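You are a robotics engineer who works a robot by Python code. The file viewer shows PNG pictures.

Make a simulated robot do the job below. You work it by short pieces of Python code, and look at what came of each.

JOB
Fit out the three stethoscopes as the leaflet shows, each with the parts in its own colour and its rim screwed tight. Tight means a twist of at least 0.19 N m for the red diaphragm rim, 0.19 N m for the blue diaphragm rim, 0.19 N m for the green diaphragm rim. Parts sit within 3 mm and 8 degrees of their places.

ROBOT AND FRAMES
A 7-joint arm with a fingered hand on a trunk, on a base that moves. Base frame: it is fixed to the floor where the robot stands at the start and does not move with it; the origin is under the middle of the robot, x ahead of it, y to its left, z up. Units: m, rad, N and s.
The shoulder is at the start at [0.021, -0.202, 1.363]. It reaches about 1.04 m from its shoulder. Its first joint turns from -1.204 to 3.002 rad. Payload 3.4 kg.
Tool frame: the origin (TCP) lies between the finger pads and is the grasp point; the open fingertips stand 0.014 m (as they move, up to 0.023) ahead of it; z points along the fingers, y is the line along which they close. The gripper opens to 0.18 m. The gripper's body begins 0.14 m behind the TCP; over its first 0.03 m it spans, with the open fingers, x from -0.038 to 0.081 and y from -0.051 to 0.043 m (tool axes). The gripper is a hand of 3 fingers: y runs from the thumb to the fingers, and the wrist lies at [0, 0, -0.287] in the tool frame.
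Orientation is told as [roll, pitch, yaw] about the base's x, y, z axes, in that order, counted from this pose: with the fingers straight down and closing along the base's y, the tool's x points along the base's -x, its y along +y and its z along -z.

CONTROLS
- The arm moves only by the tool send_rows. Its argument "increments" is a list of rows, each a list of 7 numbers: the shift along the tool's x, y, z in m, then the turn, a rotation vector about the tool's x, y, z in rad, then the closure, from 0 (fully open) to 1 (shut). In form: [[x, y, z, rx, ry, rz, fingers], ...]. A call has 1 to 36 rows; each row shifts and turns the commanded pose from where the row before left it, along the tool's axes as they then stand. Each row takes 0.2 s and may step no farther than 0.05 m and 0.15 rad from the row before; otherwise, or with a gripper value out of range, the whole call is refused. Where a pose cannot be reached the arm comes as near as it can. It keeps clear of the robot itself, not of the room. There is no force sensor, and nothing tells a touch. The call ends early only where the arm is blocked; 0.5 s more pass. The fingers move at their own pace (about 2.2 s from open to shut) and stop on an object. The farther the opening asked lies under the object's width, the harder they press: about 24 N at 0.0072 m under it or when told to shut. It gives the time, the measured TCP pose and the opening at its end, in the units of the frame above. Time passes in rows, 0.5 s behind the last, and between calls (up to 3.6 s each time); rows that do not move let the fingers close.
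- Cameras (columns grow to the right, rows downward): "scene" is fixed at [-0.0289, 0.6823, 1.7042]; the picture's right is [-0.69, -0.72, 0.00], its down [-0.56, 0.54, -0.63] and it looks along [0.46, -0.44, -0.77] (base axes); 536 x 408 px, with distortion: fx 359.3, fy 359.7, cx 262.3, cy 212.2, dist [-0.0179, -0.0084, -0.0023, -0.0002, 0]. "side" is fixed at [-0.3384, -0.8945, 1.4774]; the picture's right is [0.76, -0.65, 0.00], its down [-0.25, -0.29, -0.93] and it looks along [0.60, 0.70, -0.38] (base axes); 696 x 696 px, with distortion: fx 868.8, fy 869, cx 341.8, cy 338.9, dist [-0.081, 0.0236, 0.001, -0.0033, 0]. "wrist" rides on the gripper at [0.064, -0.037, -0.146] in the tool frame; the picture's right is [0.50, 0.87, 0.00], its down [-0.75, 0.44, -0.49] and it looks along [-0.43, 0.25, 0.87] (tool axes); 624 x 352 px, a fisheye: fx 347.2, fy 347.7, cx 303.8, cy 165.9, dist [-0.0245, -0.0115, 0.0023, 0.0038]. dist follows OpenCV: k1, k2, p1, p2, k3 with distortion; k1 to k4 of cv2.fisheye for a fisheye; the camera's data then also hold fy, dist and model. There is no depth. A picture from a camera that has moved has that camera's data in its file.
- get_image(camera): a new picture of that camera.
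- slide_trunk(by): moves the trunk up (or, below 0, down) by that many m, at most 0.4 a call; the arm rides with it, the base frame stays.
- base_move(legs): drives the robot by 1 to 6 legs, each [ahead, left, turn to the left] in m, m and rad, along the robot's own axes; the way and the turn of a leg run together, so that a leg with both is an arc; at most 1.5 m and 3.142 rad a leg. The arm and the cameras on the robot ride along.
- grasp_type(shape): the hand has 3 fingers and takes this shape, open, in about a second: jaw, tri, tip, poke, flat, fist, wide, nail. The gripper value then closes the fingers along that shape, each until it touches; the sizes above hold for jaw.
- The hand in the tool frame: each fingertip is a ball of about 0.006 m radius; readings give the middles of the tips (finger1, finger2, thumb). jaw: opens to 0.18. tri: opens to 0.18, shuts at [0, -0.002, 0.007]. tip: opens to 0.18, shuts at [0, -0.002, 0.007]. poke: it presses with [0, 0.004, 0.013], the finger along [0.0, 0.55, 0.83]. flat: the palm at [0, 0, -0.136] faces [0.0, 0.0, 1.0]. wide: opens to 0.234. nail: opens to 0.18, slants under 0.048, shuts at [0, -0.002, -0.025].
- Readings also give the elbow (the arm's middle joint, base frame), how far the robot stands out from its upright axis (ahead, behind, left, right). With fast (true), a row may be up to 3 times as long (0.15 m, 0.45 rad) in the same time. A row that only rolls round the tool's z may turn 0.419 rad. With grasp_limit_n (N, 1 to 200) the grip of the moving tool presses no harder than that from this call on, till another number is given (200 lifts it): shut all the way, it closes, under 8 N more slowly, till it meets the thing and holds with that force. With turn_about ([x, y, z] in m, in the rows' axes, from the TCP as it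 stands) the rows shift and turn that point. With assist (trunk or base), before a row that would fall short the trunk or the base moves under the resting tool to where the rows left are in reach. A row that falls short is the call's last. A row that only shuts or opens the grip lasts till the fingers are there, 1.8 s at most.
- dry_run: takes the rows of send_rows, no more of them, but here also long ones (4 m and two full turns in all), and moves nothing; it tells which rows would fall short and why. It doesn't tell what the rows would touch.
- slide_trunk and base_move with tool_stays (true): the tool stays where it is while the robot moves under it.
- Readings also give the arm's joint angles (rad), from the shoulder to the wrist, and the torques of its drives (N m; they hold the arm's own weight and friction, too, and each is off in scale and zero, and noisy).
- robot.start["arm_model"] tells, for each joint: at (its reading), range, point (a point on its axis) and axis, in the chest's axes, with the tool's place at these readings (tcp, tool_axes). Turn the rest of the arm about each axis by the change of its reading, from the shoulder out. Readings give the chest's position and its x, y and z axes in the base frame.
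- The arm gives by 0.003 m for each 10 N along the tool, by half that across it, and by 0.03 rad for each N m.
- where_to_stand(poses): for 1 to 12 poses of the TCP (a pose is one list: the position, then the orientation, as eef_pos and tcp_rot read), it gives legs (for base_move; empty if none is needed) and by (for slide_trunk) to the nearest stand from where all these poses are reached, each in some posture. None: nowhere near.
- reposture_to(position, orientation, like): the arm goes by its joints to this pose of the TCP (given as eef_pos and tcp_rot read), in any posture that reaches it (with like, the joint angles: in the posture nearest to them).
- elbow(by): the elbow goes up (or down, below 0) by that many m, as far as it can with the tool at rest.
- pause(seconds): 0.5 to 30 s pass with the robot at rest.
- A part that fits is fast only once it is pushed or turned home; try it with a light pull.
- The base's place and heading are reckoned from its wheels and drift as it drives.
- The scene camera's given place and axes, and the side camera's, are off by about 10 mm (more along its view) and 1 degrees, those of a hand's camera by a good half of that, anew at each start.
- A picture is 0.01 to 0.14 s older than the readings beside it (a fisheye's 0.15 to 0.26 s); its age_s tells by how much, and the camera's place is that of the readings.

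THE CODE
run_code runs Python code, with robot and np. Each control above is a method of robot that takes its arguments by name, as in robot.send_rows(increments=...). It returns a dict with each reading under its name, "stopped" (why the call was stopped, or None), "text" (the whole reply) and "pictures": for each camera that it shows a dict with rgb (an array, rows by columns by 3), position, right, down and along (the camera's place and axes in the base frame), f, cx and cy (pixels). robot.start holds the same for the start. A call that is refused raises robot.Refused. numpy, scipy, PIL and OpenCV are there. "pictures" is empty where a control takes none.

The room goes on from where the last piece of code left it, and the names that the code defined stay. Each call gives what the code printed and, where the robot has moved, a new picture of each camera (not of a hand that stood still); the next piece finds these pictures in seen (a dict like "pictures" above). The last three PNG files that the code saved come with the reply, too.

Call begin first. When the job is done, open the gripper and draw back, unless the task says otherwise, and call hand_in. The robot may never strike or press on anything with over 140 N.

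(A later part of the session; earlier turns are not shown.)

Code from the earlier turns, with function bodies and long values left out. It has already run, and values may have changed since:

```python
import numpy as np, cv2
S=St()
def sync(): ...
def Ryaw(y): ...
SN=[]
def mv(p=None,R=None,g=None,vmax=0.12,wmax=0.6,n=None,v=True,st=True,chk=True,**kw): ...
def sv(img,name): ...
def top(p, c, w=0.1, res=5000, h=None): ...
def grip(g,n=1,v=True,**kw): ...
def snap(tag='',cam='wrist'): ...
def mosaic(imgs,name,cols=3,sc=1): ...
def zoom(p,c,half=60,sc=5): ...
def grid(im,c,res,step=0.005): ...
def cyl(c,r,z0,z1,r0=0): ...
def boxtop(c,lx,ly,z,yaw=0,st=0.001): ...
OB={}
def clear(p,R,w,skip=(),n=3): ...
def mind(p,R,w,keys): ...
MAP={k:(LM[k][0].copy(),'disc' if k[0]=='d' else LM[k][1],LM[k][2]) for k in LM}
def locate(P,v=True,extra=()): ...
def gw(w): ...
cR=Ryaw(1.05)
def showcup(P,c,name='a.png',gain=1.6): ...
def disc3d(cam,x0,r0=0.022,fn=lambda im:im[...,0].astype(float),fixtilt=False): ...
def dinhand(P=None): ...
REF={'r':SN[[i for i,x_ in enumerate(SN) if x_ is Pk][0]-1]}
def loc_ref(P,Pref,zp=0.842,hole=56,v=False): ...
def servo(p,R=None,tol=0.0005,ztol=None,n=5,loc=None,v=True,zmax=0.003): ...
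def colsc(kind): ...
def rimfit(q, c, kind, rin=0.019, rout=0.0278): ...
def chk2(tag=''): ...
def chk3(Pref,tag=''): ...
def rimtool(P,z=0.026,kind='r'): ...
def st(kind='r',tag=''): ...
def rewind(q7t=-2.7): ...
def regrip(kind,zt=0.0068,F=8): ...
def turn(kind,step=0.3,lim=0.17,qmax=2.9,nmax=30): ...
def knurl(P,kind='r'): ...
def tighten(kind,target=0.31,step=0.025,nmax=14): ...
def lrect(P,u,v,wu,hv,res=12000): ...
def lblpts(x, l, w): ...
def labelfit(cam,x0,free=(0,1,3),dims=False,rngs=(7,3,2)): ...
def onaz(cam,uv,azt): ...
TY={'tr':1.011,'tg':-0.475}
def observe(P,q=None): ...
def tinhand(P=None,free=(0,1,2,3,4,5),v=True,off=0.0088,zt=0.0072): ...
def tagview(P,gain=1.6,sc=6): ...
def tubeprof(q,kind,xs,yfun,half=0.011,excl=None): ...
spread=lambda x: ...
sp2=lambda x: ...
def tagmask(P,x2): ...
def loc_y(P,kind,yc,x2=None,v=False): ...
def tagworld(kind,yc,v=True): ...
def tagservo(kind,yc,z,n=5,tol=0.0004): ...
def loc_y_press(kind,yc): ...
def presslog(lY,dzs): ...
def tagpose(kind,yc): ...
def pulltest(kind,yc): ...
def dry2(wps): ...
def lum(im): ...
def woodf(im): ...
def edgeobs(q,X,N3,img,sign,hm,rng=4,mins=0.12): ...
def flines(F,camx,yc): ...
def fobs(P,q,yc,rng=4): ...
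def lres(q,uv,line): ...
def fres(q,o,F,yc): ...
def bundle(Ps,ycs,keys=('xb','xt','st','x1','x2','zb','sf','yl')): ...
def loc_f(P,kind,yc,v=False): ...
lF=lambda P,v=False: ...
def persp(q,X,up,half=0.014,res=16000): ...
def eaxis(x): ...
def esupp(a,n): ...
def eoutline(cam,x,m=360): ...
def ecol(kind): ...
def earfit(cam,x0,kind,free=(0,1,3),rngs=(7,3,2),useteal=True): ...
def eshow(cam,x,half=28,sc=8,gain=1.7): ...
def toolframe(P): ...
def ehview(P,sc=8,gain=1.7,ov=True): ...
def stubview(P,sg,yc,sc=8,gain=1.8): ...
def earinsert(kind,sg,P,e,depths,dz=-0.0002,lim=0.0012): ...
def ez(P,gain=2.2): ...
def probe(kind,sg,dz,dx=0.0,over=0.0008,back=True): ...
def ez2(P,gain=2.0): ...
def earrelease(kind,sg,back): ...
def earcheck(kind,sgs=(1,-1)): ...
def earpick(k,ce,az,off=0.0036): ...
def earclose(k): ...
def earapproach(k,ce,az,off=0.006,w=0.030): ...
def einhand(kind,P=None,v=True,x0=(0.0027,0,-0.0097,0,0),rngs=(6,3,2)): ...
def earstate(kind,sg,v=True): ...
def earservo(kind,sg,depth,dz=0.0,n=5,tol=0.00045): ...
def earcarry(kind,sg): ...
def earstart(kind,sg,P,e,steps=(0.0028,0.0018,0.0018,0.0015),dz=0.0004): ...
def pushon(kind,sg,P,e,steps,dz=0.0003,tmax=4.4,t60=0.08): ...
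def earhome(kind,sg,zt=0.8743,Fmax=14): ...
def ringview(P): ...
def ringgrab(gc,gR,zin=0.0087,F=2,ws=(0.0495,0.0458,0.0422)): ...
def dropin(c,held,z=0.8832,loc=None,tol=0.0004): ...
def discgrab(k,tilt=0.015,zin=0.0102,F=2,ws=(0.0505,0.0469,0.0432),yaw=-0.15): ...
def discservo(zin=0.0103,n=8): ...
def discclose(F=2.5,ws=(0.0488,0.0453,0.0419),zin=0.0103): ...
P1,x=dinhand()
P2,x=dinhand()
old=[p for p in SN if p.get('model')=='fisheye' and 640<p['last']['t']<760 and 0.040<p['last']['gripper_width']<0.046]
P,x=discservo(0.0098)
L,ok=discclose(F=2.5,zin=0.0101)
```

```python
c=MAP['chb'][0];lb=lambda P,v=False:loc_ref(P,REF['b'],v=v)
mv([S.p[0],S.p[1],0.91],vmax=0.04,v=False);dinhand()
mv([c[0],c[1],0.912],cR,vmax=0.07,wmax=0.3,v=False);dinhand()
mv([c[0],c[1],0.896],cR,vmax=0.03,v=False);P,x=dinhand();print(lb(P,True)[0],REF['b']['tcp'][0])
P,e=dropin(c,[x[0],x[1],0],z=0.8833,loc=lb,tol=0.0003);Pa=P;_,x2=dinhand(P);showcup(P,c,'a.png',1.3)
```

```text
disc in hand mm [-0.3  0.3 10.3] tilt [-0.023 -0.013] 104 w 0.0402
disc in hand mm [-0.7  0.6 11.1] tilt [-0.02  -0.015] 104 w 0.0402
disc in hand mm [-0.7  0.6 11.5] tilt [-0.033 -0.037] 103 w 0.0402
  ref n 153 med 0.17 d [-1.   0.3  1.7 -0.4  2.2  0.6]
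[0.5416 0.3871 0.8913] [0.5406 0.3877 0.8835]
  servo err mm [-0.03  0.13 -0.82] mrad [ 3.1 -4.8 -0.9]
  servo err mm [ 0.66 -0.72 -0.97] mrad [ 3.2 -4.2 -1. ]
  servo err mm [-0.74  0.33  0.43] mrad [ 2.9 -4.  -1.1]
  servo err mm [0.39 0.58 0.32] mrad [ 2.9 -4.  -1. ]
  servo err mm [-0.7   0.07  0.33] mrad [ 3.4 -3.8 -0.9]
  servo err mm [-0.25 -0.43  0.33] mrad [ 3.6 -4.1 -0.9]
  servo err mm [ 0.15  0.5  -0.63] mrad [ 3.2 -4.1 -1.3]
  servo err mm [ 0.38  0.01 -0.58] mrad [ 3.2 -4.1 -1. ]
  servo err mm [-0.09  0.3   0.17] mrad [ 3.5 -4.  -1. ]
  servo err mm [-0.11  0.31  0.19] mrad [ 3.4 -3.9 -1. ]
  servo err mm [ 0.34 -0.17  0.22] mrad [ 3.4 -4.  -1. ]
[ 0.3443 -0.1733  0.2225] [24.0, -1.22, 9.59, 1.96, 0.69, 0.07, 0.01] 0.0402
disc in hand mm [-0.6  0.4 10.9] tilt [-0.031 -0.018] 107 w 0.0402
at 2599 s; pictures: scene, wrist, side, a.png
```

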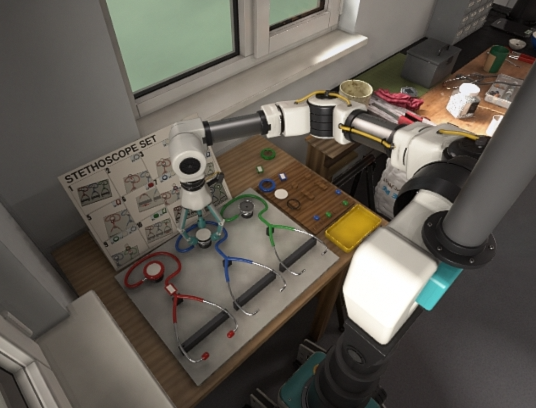

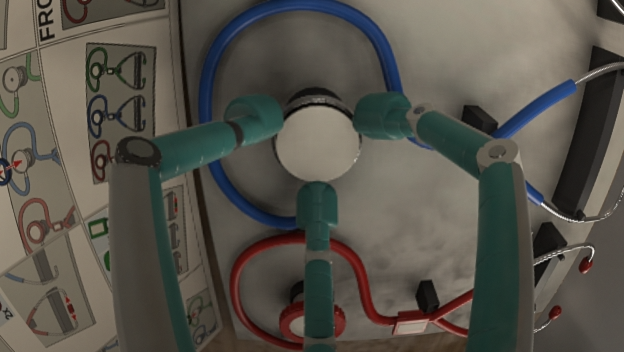

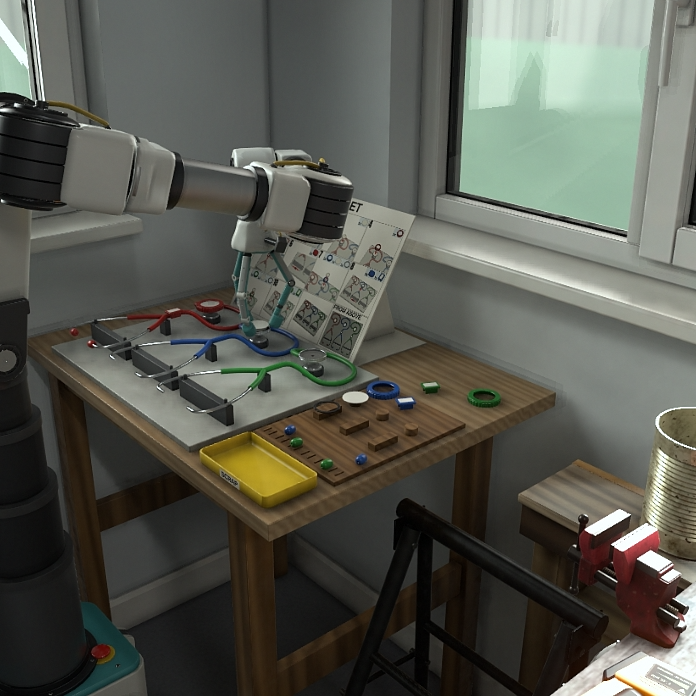

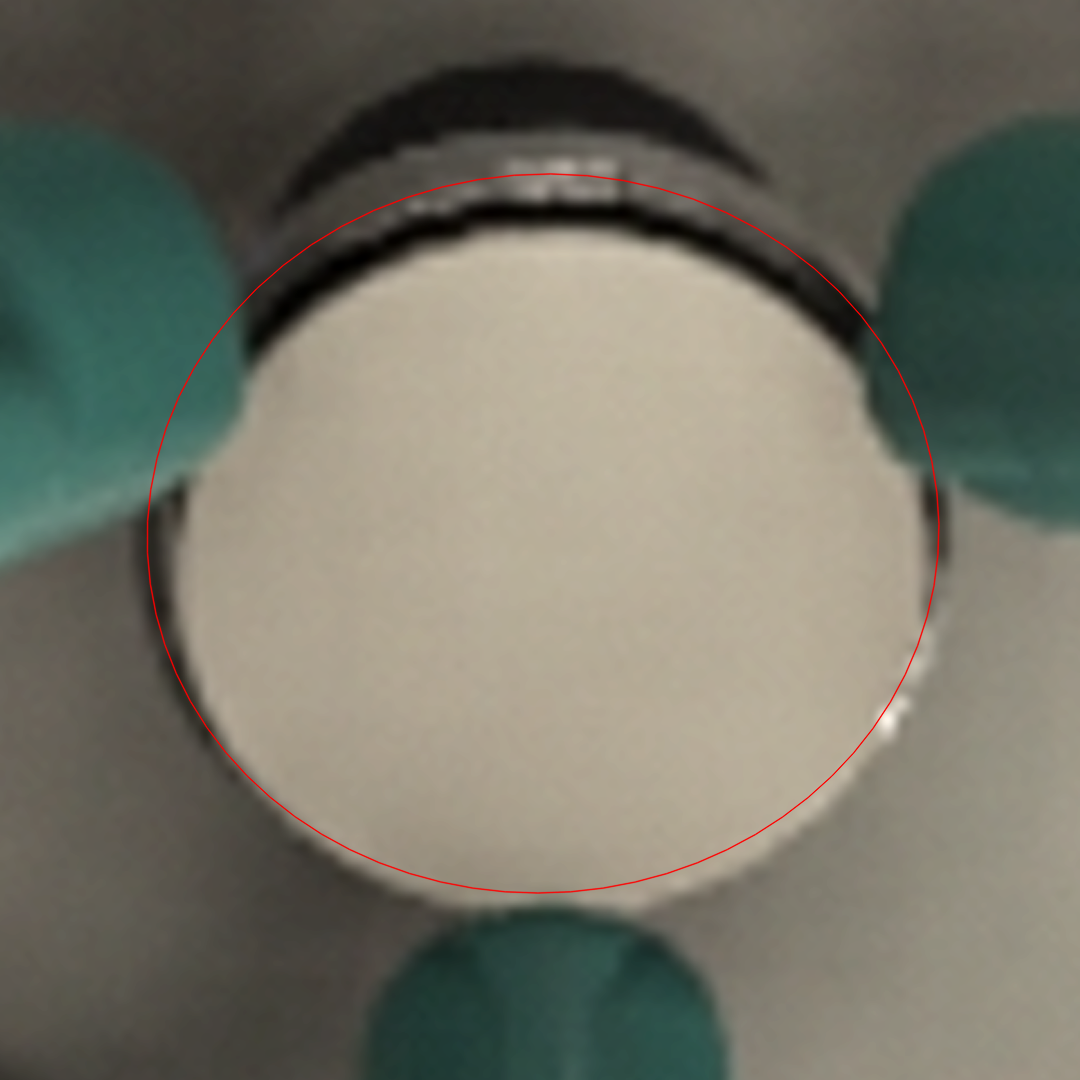

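```python
import inspect
print({k:(np.round(v[0],4),v[1:]) for k,v in MAP.items()})
P=snap();lb(P,True);print(P['tcp'][0],c);showcup(P,c)
```

```text
{'d1': (array([0.5217, 0.0832, 0.8392]), ('disc', 0.0225)), 'tb': (array([0.5767, 0.0202, 0.84  ]), ('w', 0.012)), 'eb1': (array([0.3755, 0.0707, 0.8332]), ('b', 0.009)), 'eg1': (array([0.3586, 0.0327, 0.8331]), ('g', 0.009)), 'eb2': (array([ 0.4002, -0.0683,  0.8333]), ('b', 0.009)), 'eg2': (array([ 0.3527, -0.0464,  0.8334]), ('g', 0.009)), 'chg': (array([0.5398, 0.219 , 0.8645]), ('dot', 0.003)), 'chb': (array([0.5399, 0.3872, 0.8641]), ('dot', 0.003)), 'k1': (array([0.4626, 0.0857, 0.8383]), ('ring', 0.0195)), 'rimg': (array([ 0.7092, -0.0365,  0.8273]), ('rim', 'g')), 'rimb': (array([0.5864, 0.0853, 0.8353]), ('rim', 'b')), 'rimr': (array([0.5402, 0.5554, 0.87  ]), ('rim', 'r')), 'tg': (array([0.6638, 0.048 , 0.8313]), ('w', 0.012))}
  ref n 153 med 0.06 d [-1.4 -0.2 -0.3 -0.2  0.1  2.2]
[0.5397 0.3865 0.8831] [0.5399 0.3872 0.8641]
at 2599 s; pictures: a.png
```

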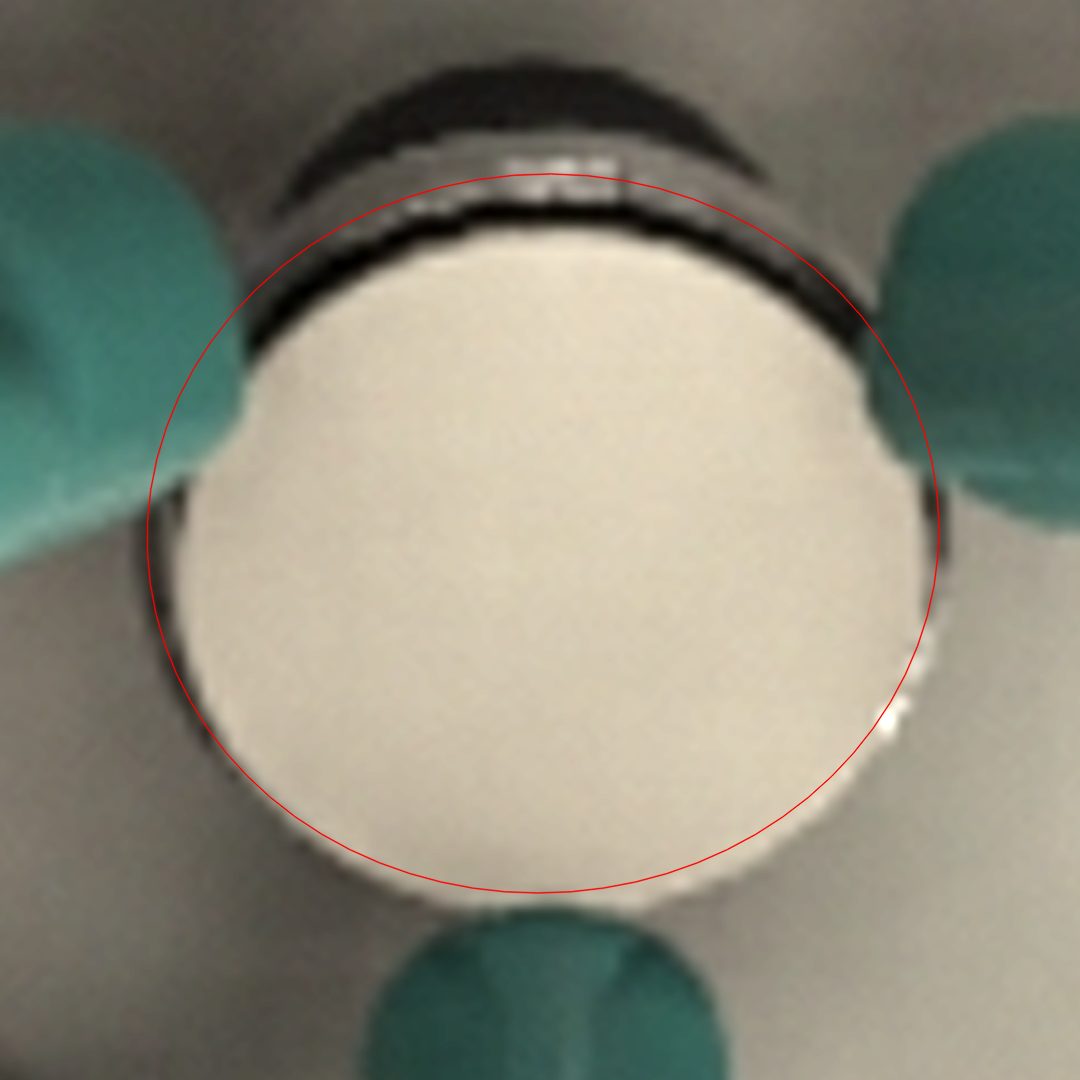

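```python
x,n=disc3d(P['q'],np.r_[c[:2],0.872,0,0]);print(np.round((x[:3]-c)*1000,2),x[3:],n)
mv(S.p+[0.0006,0,0],n=3,v=False)
P=snap();lb(P,True);print(P['tcp'][0]);x,n=disc3d(P['q'],np.r_[c[:2],0.872,0,0]);print(np.round((x[:3]-c)*1000,2),x[3:],n);showcup(P,c)
```

```text
[-0.3  -0.01  8.02] [0.0291 0.0205] 109
  ref n 153 med 0.06 d [-1.1  0.1  0.3  0.2 -0.   0.8]
[0.5407 0.3866 0.8837]
[ 0.66 -0.01  9.03] [0.0256 0.021 ] 111
at 2601 s; pictures: scene, wrist, side, a.png
```

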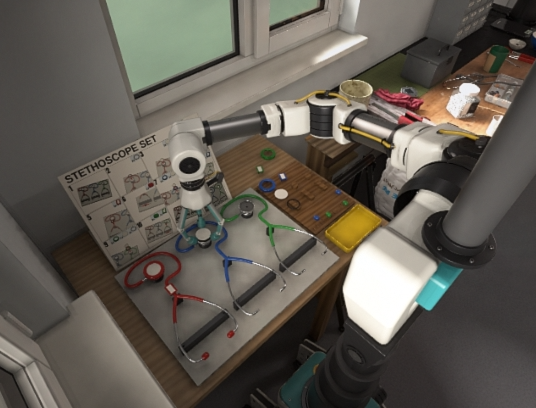

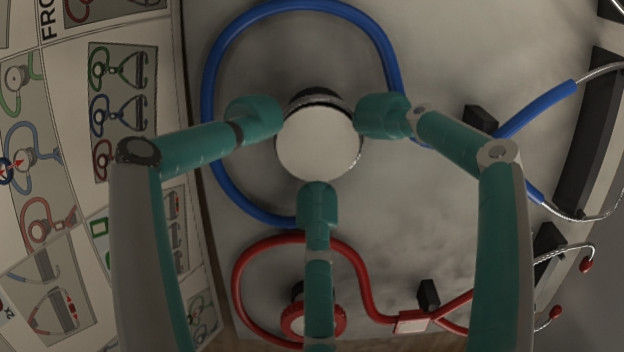

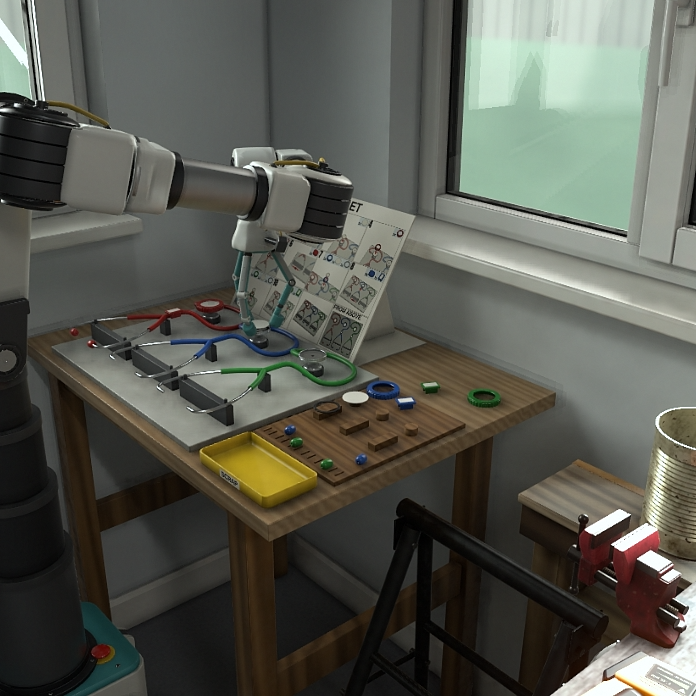

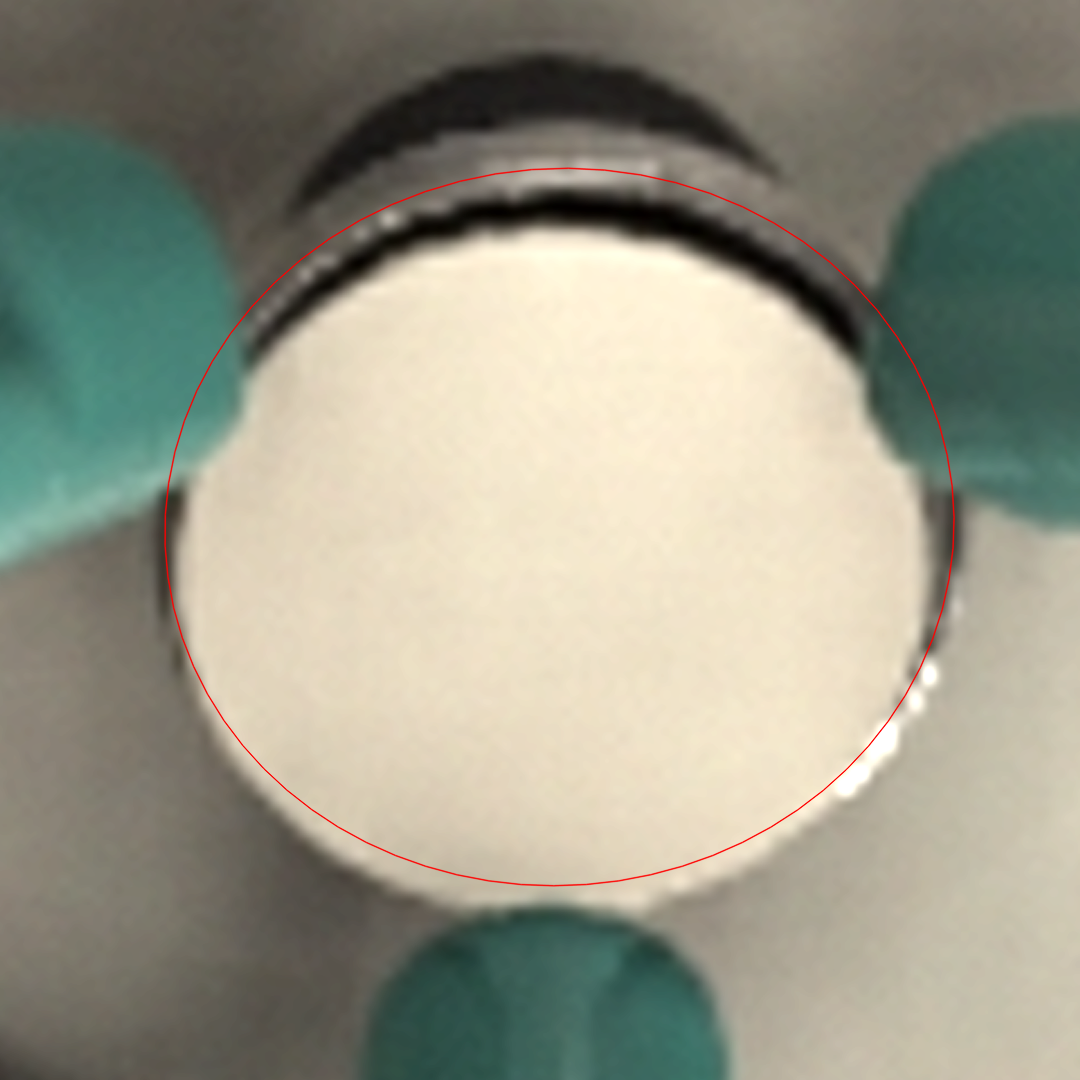

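```python
for i in range(8):
    e=c[:2]-x[:2]
    if np.linalg.norm(e)<0.00032: break
    mv(S.p+np.r_[e*0.55,np.clip(0.8832-P['tcp'][0][2],-0.0003,0.0003)],n=3,v=False)
    P=snap();lb(P,False);x,n=disc3d(P['q'],np.r_[c[:2],0.872,0,0]);print(P['tcp'][0],np.round((x[:3]-c)*1000,2),x[3:],n)
showcup(P,c)
```

```text
[0.5405 0.3871 0.883 ] [0.49 0.28 8.6 ] [0.0205 0.0228] 110
[0.5405 0.387  0.883 ] [0.48 0.27 8.51] [0.0203 0.0228] 108
[0.5397 0.3866 0.883 ] [-0.28  0.04  8.2 ] [0.0236 0.0203] 106
at 2608 s; pictures: scene, wrist, side, a.png
```

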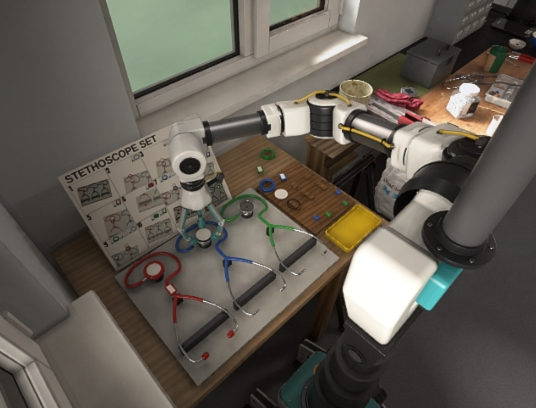

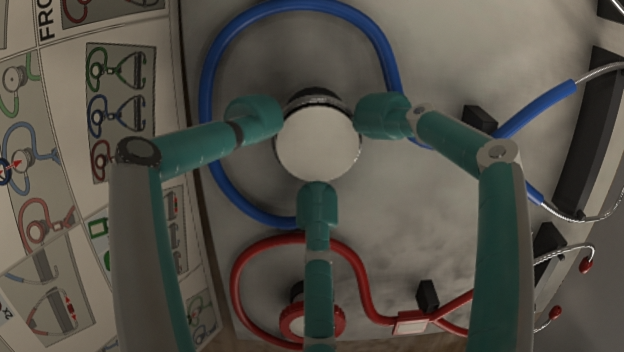

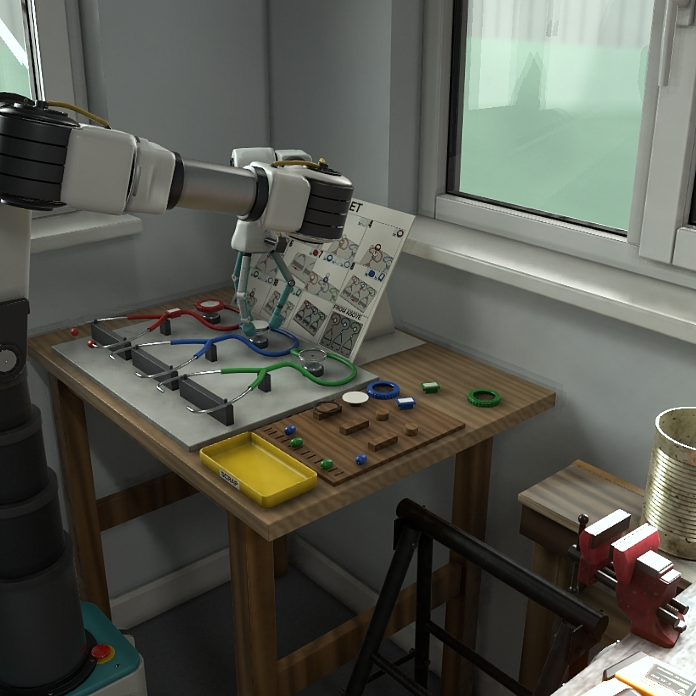

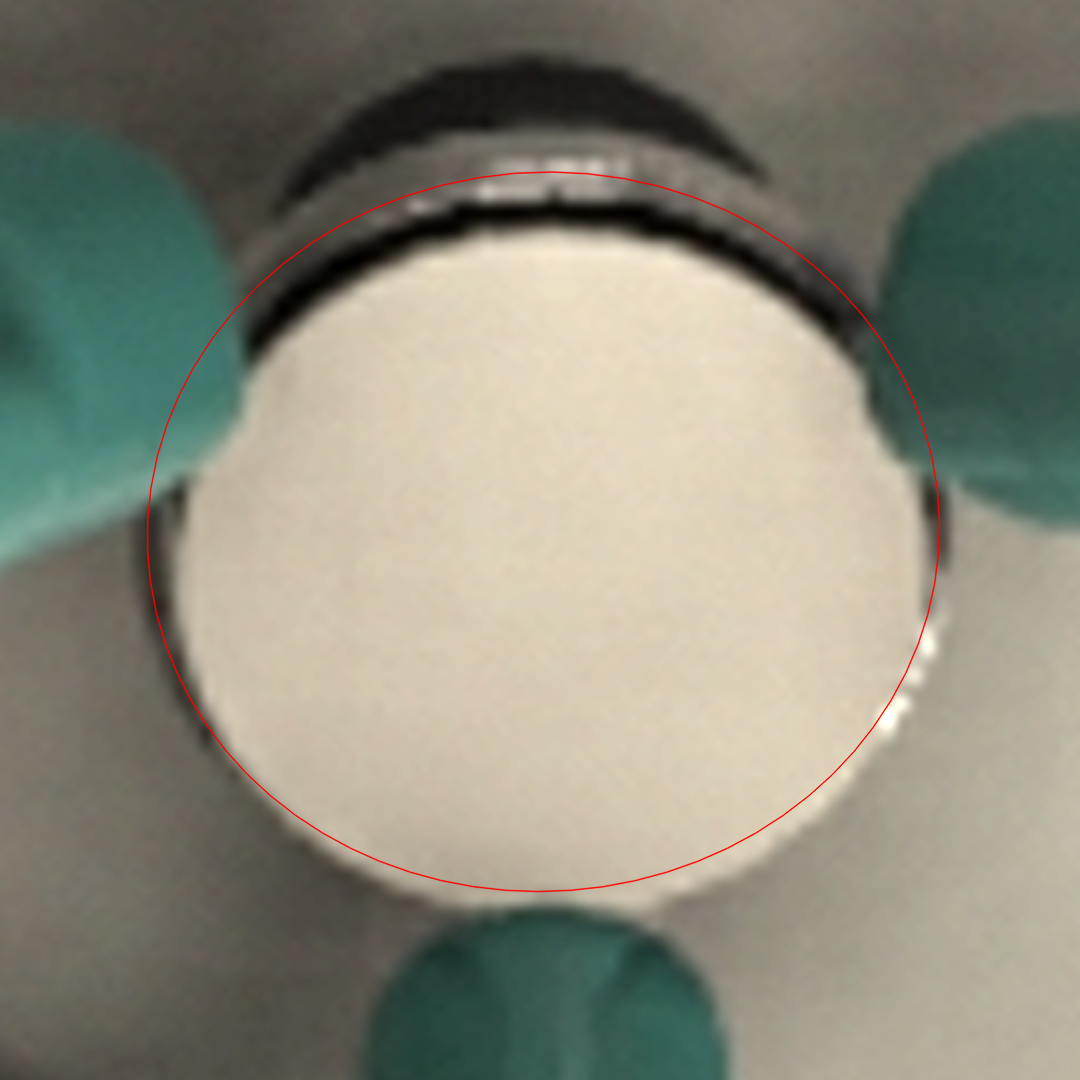

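```python
grip(gw(0.056),2)
P=snap();lb(P,True);x,n=disc3d(P['q'],np.r_[c+[0,0,0.003],0,0]);print(P['tcp'][0],np.round((x[:3]-c)*1000,2),x[3:],n);showcup(P,c)
```

```text
g 0.6888888888888889 w 0.0552 [[0.0307, 0.0172, 0.0069], [-0.0307, 0.0166, 0.0075], [0.0, -0.0352, 0.0082]]
  ref n 153 med 0.06 d [-0.6 -1.  -0.6 -0.8  1.  -0.1]
[0.5397 0.3866 0.883 ] [-0.15  0.8   1.34] [-0.0084 -0.0088] 120
at 2610 s; pictures: scene, wrist, side, a.png
```

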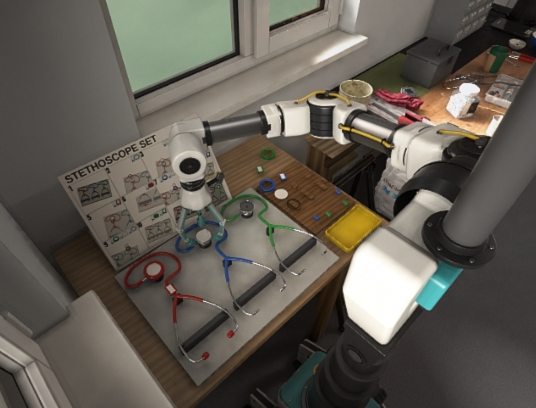

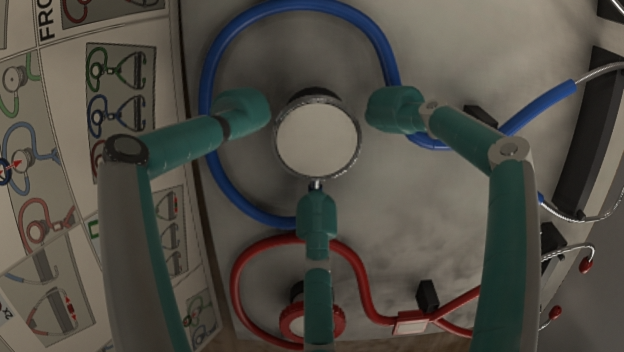

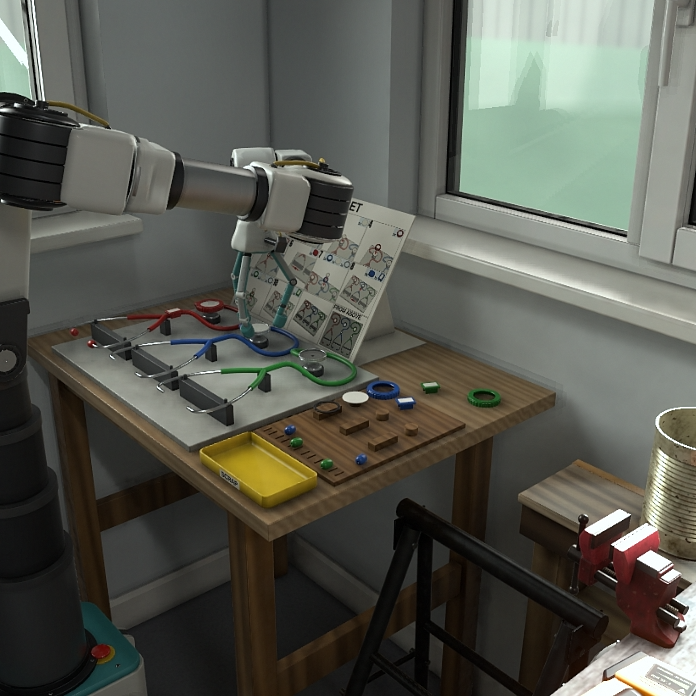

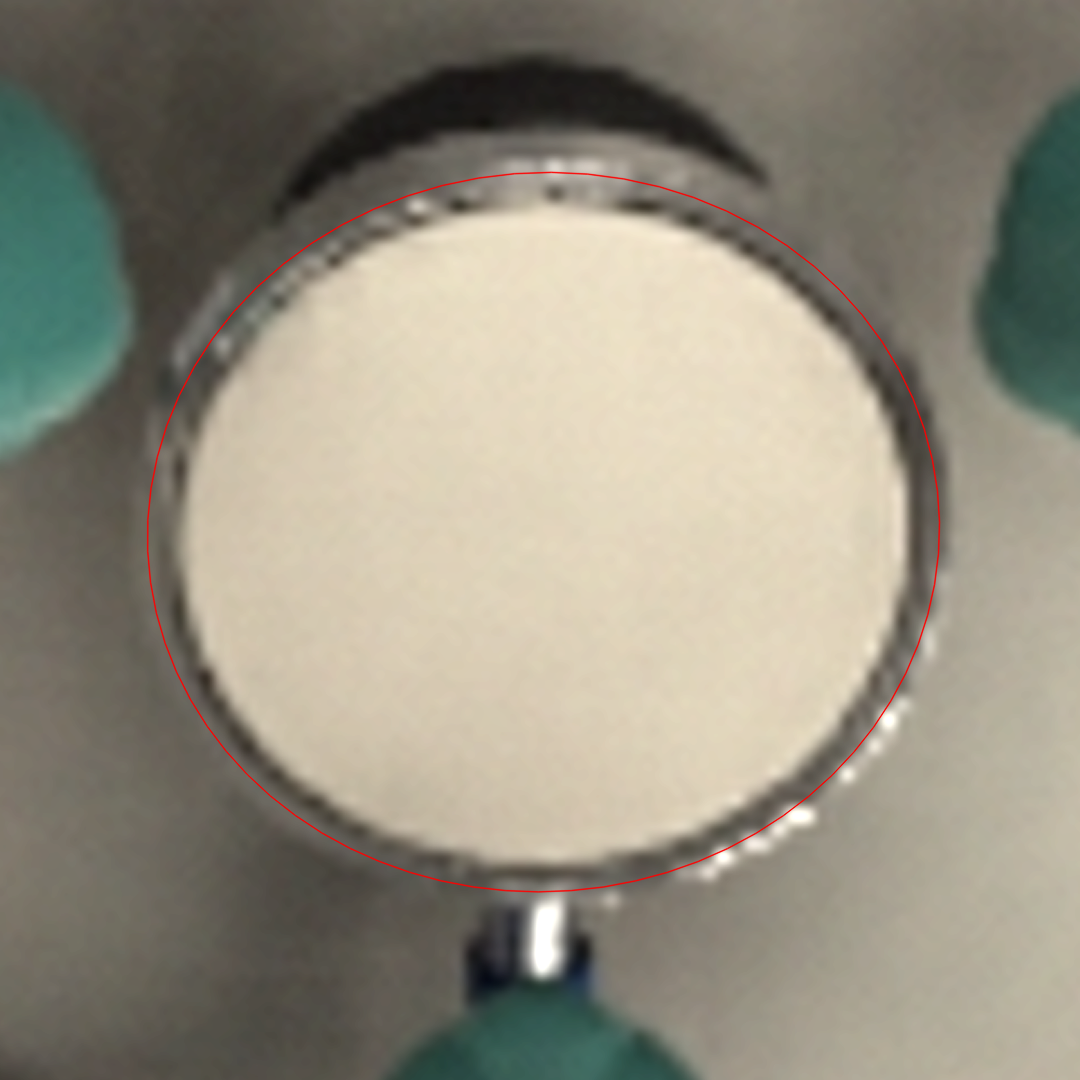

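```python
REF['b2']=P; CHB=MAP.pop('chb')[0].copy()
mv([S.p[0],S.p[1],0.93],vmax=0.06,v=False)
mv([0.53,0.22,0.935],Ryaw(0.6),g=gw(0.067),v=False)
mv([0.5864,0.0853,0.905],Ryaw(0.2))
P=snap();print(locate(P))
```

```text
s1 t 2622.3 pos [0.589  0.0862 0.9009] rpy [-0.002  0.002  0.208] err mm [ 2.6  0.9 -4.1] rot [-0.002  0.002  0.008] w 0.0662 q [ 1.3   0.84 -1.38  1.45 -1.77  1.53  1.97]
  loc {'d1': 0.2, 'tb': 0.2, 'rimg': 0.1, 'rimb': 0.3} d [ 0.8  0.6 -0.4 -0.3 -0.3  0.5]
(array([0.5894, 0.0856, 0.901 ]), array([[-0.9786, -0.2059, -0.0009],
       [-0.2059,  0.9786, -0.0016],
       [ 0.0013, -0.0014, -1.    ]]))
at 2622 s; pictures: scene, wrist, side
```

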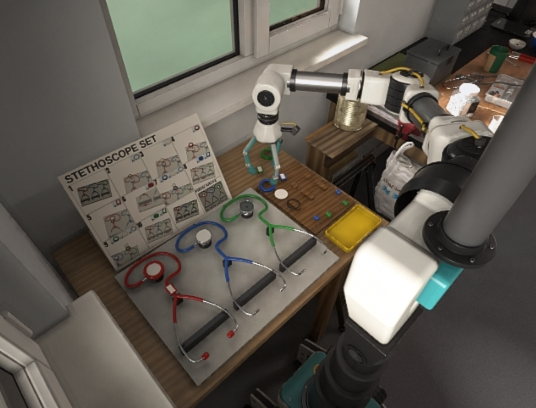

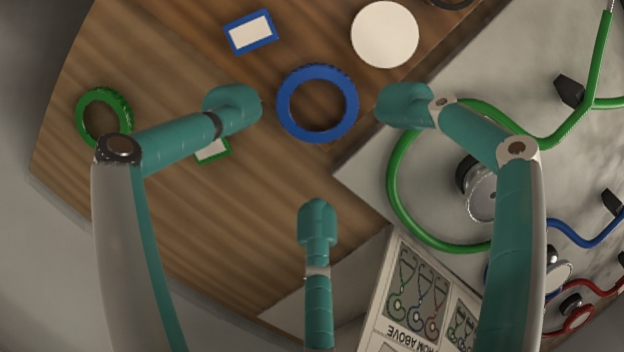

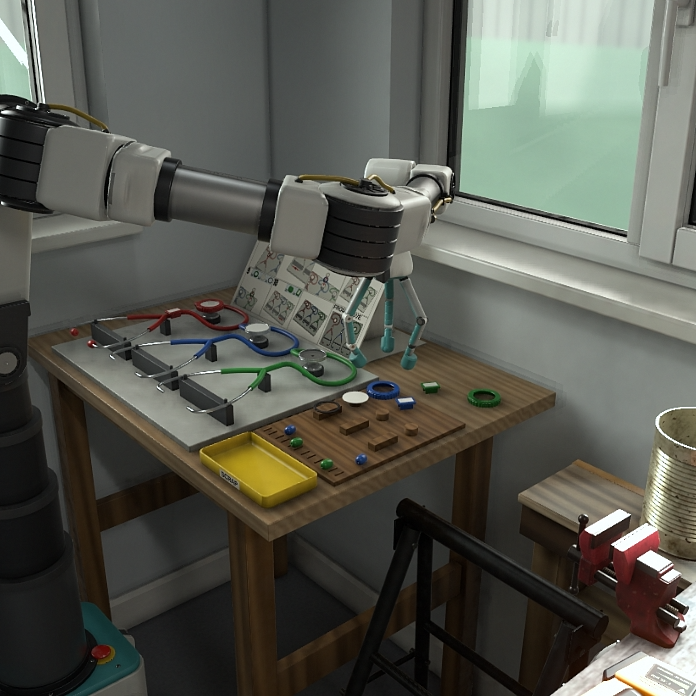

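```python
q=P['q']
cc=np.array([0.585,0.065,0.8353]);sv(grid(top(q,cc,0.17,5000)*1.5,cc,5000,0.01),'a.png')
for a in [-0.5,-0.3,0.3,0.5,1.0,1.2,1.6,2.0]:
    try:
        x,n=labelfit(q,np.r_[MAP['tb'][0],a]);print(a,x,n)
    except Exception as e: print(a,e)
print(list(OB.keys()))
print(rimfit(q,MAP['rimb'][0],'b'))
```

```text
-0.5 [ 0.5768  0.0202  0.84   -0.4735  0.      0.    ] 68
-0.3 [ 0.5768  0.0202  0.84   -0.4734  0.      0.    ] 68
0.3 [ 0.5769  0.0202  0.84   -0.4737  0.      0.    ] 68
0.5 [ 0.5768  0.0202  0.84   -0.4242  0.      0.    ] 31
1.0 [0.5738 0.0186 0.84   0.4518 0.     0.    ] 18
1.2 [0.5784 0.0165 0.84   1.6609 0.     0.    ] 19
1.6 [0.5768 0.02   0.84   2.1675 0.     0.    ] 29
2.0 [0.5769 0.0202 0.84   2.6684 0.     0.    ] 68
['d1', 'k1', 'blk1', 'd2', 'k2', 'blk2', 'd3', 'k3', 'blk3', 'er1', 'er2', 'eb1', 'eb2', 'eg1', 'eg2', 'rimb', 'tb', 'gray']
(array([0.5865, 0.0851, 0.8353]), array([0.0183, 0.0279]), [40, 50])
at 2622 s; pictures: a.png
```

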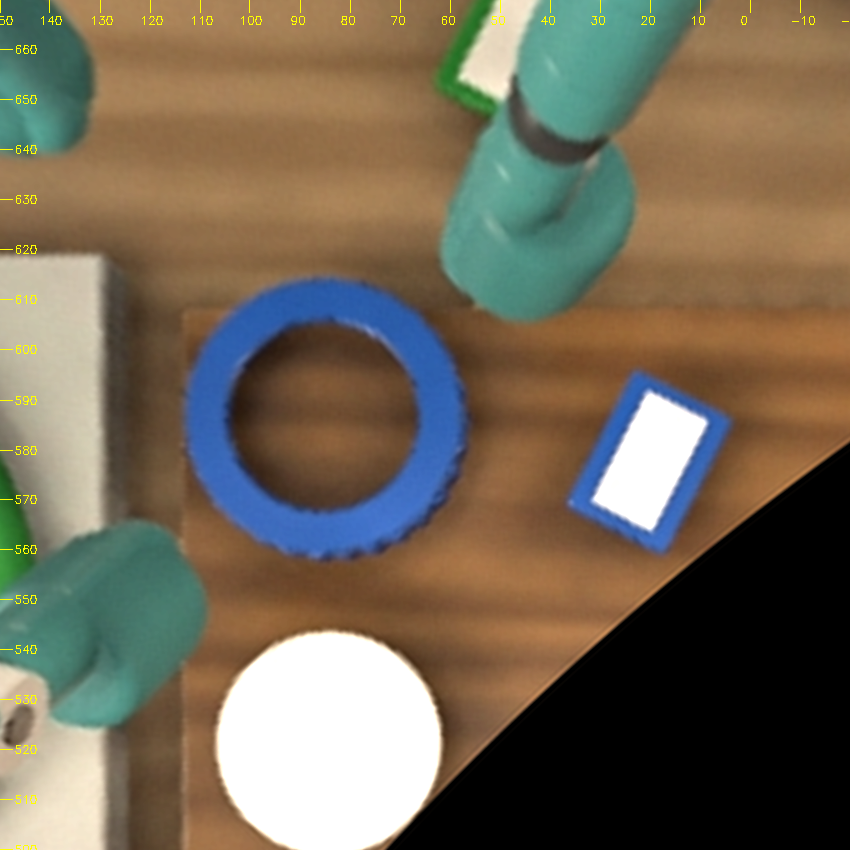

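```python
TY['tb']=-0.4735;MAP['tb']=(np.array([0.5768,0.0202,0.840]),)+MAP['tb'][1:]
OB['tb']=np.r_[boxtop(MAP['tb'][0],0.030,0.020,0.840,-0.4735),boxtop(MAP['tb'][0],0.030,0.020,0.834,-0.4735)]
OB['d1']=cyl(MAP['d1'][0],0.0222,0.838,0.8395)
OB['tg']=boxtop(MAP['tg'][0],0.030,0.020,0.8313,-0.475)
OB['gray']=boxtop([0.52,0.150],0.20,0.040,0.8295)
rc=MAP['rimb'][0].copy()
for yaw in np.arange(-0.6,1.6,0.1):
    print(round(yaw,2),[clear([rc[0],rc[1],0.8423],Ryaw(yaw),w,skip=('rimb',)) for w in (0.067,0.055)])
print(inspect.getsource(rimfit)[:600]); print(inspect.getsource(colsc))
```

```text
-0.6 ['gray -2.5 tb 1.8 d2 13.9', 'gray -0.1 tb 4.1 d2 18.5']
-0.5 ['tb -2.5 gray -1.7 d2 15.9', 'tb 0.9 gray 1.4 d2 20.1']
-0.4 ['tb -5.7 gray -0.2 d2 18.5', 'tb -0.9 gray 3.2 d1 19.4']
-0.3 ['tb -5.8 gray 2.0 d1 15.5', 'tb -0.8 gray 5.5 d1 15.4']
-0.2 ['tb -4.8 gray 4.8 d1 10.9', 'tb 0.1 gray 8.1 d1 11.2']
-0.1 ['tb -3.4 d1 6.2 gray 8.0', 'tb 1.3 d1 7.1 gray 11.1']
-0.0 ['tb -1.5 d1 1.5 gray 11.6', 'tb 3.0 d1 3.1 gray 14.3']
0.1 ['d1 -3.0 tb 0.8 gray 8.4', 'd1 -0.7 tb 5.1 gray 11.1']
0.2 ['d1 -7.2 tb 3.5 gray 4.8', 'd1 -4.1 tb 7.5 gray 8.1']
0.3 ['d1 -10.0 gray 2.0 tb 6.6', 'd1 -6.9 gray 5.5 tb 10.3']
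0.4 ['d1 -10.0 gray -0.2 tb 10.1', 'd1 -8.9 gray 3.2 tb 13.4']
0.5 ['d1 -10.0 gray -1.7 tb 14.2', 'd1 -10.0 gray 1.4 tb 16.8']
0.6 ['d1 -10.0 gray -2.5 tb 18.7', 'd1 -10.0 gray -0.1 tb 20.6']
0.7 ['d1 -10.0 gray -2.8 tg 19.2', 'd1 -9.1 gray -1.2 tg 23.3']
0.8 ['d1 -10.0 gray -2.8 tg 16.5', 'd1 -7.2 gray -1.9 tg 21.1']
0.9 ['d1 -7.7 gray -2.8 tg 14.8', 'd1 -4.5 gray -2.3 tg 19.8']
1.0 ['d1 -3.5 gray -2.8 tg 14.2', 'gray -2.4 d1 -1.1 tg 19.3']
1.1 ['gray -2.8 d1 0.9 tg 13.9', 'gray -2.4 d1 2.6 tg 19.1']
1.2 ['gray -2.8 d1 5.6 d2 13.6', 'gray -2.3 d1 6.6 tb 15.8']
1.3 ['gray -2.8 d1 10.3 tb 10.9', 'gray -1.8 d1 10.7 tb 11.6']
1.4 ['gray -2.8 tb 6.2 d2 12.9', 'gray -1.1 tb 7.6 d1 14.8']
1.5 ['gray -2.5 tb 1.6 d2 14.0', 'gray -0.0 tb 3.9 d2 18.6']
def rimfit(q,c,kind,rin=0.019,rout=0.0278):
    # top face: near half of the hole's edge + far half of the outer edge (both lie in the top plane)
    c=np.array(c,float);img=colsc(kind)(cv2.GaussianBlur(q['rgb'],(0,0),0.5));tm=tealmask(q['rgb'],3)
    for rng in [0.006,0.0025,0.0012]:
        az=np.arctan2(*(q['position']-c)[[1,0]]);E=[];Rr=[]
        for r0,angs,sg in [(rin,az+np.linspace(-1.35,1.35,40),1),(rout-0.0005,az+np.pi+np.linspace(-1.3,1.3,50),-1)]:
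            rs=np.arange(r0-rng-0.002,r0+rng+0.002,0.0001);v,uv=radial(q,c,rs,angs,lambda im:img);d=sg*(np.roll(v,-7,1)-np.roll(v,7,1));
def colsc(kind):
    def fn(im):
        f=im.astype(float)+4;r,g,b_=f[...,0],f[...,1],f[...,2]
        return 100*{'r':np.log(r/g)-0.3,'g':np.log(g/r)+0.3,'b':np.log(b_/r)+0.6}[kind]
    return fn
at 2622 s; pictures: none, as the robot has not moved
```

```python
OB['rimb']=cyl(rc,0.028,0.8265,0.8353,0.019)
keys=['rimb','tb','d1','gray']
best=[]
from scipy.optimize import minimize as _min
for y0 in [-0.05,0.05,1.25,1.35]:
    f_=lambda v:-mind([rc[0]+v[0]/1000,rc[1]+v[1]/1000,0.8423],Ryaw(v[2]/20),v[3]/1000,keys)
    o=_min(f_,[0.5,0.5,y0*20,62],method='Nelder-Mead',options=dict(maxfev=500,initial_simplex=np.array([0.5,0.5,y0*20,62])+np.r_[np.zeros((1,4)),np.eye(4)*1.5]))
    v=o.x;print(np.round(v,2),v[2]/20,-o.fun*1000,clear([rc[0]+v[0]/1000,rc[1]+v[1]/1000,0.8423],Ryaw(v[2]/20),v[3]/1000,n=4))
```

```text
[ 9.9   4.07 -2.67 69.72] -0.13348821245605266 2.7231367349302964 tb 2.7 rimb 2.7 gray 2.7 d1 17.4
[ 1.55  0.99  0.66 62.52] 0.033143314064623806 2.4006544498229605 rimb 2.4 tb 2.4 d1 2.4 gray 11.1
[-13.71 -22.78  29.6   87.4 ] 1.479784823215104 7.1491620346273415 d2 -9.6 gray 7.1 rimb 7.1 d1 7.3
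[-14.61 -27.31  28.69  94.85] 1.434336998395277 7.245929605019132 d2 -9.3 tg 5.5 d1 7.2 rimb 7.2
at 2622 s; pictures: none, as the robot has not moved
```

```python
rR=Ryaw(0.033);tp=np.array([rc[0]+0.0015,rc[1]+0.001,0.860])
mv(S.p+(tp+[0,0,0.002]-P['tcp'][0]),rR,g=gw(0.063),vmax=0.05,v=False)
P=servo(tp,rR,tol=0.0005,ztol=0.001,n=4)
print(P['tcp'][0],P['last']['gripper_width'],rimtool(P,0.025,'b'))
tp[2]=0.851;mv(S.p-[0,0,0.009],vmax=0.02,v=False)
P=servo(tp,rR,tol=0.0005,ztol=0.001,n=3)
print(P['tcp'][0],rimtool(P,0.016,'b'),S.r['joint torques'])
im,f=zoom(P,(316,130),120,4);sv(np.clip(im*1.4,0,255).astype(np.uint8),'a.png')
```

```text
servo err mm [-1.08 -0.23 -2.23] mrad [ 2.3 -4.7 -3.6]
  servo err mm [ 0.23 -0.17  0.34] mrad [ 1.3 -4.6 -3.8]
[0.5877 0.0865 0.8597] 0.0621 (array([ 0.0007, -0.0011,  0.0248, -0.0162,  0.008 ]), array([-0.0007, -0.0011, -0.0248]))
  servo err mm [ 0.63 -0.23  0.61] mrad [ 1.2 -4.3 -4. ]
  servo err mm [ 1.05  0.76 -0.09] mrad [ 1.4 -4.3 -4. ]
  servo err mm [0.06 0.3  0.28] mrad [ 2.4 -5.4 -4.2]
[0.5878 0.086  0.8507] (array([ 0.0009, -0.0005,  0.0159, -0.0114, -0.0011]), array([-0.0009, -0.0006, -0.0159])) [21.4, 3.03, 10.0, 1.77, 0.67, 0.13, 0.04]
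at 2641 s; pictures: scene, wrist, side, a.png
```

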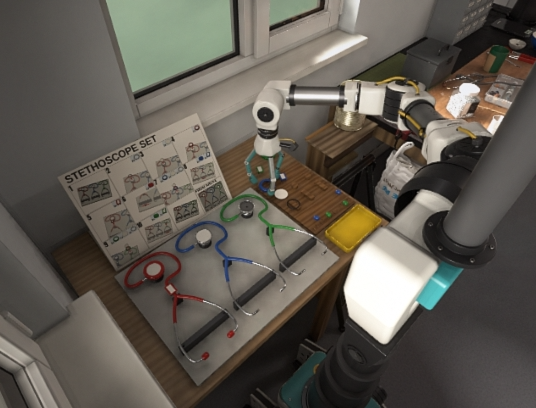

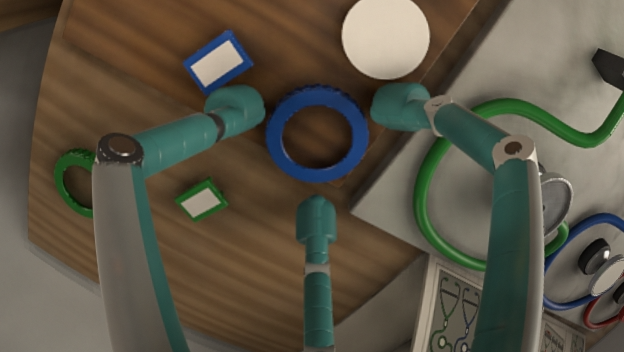

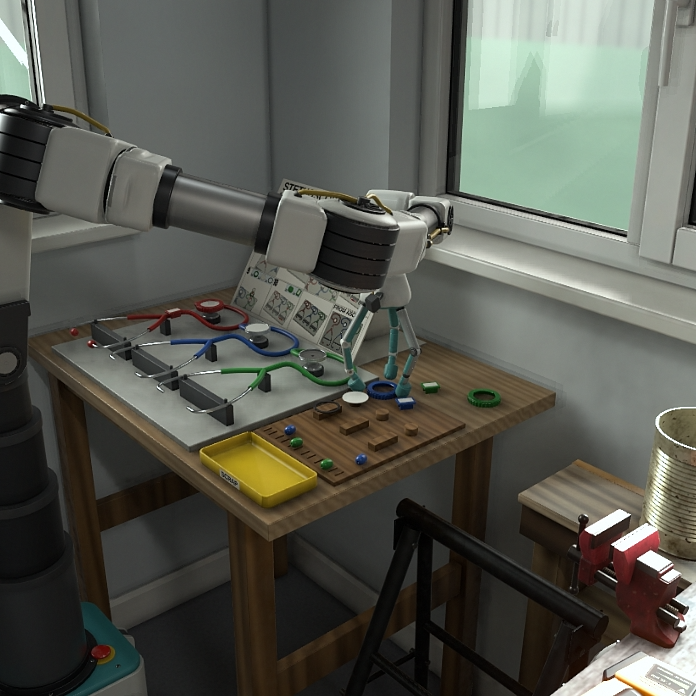

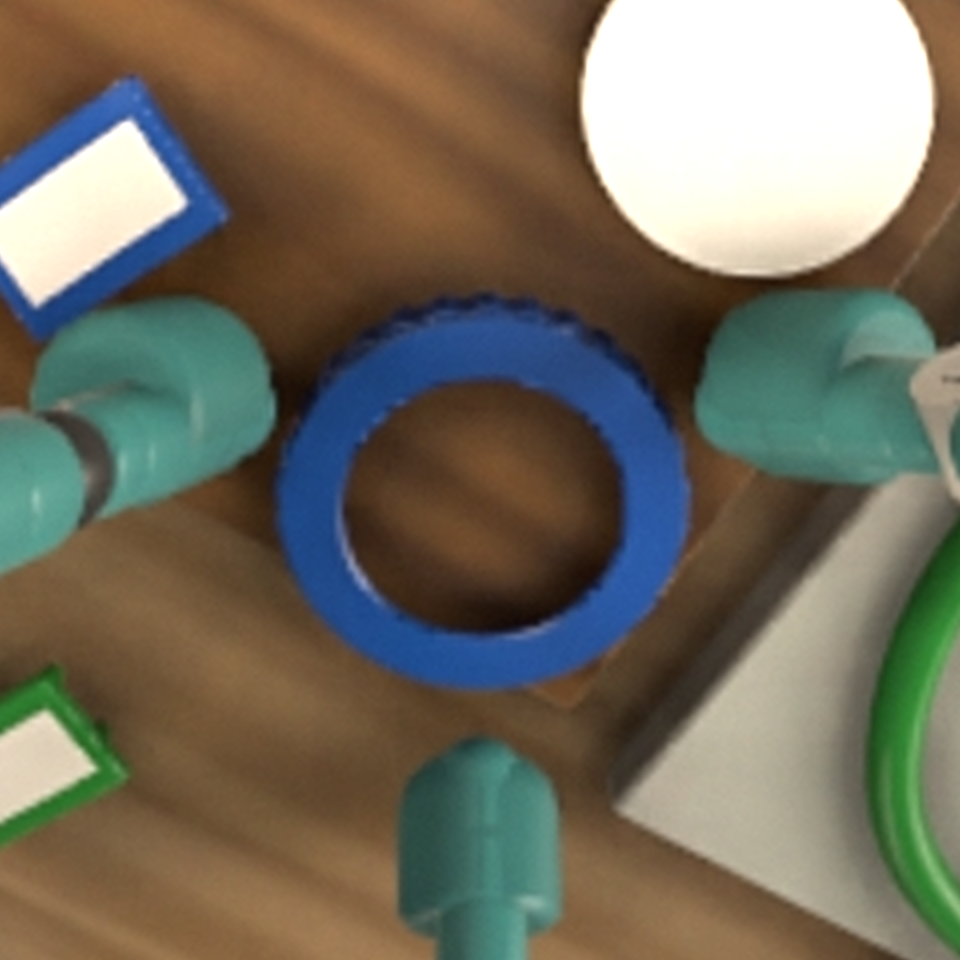

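```python
for dz in [0.004,0.003,0.0016]:
    mv(S.p-[0,0,dz],n=4,v=False);P=snap();locate(P);print(P['tcp'][0],np.round(rimtool(P,P['tcp'][0][2]-0.8353,'b')[0][:3]*1000,1),S.r['joint torques'],S.r['eef_pos'])
    e=tp[:2]-P['tcp'][0][:2]
    if np.linalg.norm(e)>0.0008: mv(S.p+np.r_[e*0.7,0],n=3,v=False)
im,f=zoom(P,(316,130),120,4);sv(np.clip(im*1.4,0,255).astype(np.uint8),'a.png')
```

```text
loc {'d1': 0.2, 'chg': 1.2, 'rimb': 0.8, 'tb': 0.2, 'tg': 0.5} d [-0.6 -0.1  0.1 -0.4  0.9  0.5]
[0.5883 0.0859 0.8468] [ 1.2 -0.5 12.3] [21.28, 3.26, 9.75, 1.6, 0.66, 0.12, 0.03] [0.5886, 0.0855, 0.8481]
  loc {'d1': 0.1, 'chg': 0.6, 'rimb': 1.1, 'tb': 0.2, 'tg': 0.4} d [ 0.   1.1 -1.  -0.3  1.2  1.8]
[0.588  0.0865 0.8439] [ 0.8 -1.1  9.3] [21.61, 3.34, 9.72, 1.84, 0.65, 0.14, 0.05] [0.5879, 0.086, 0.8444]
  loc {'d1': 0.1, 'chg': 0.4, 'rimb': 0.8, 'tb': 0.2, 'tg': 0.4} d [-0.6  0.3 -0.7 -0.   1.3  1.2]
[0.5885 0.086  0.8424] [ 1.4 -0.5  7.8] [21.06, 3.04, 9.6, 1.57, 0.64, 0.09, 0.02] [0.5875, 0.0859, 0.8434]
at 2657 s; pictures: scene, wrist, side, a.png
```

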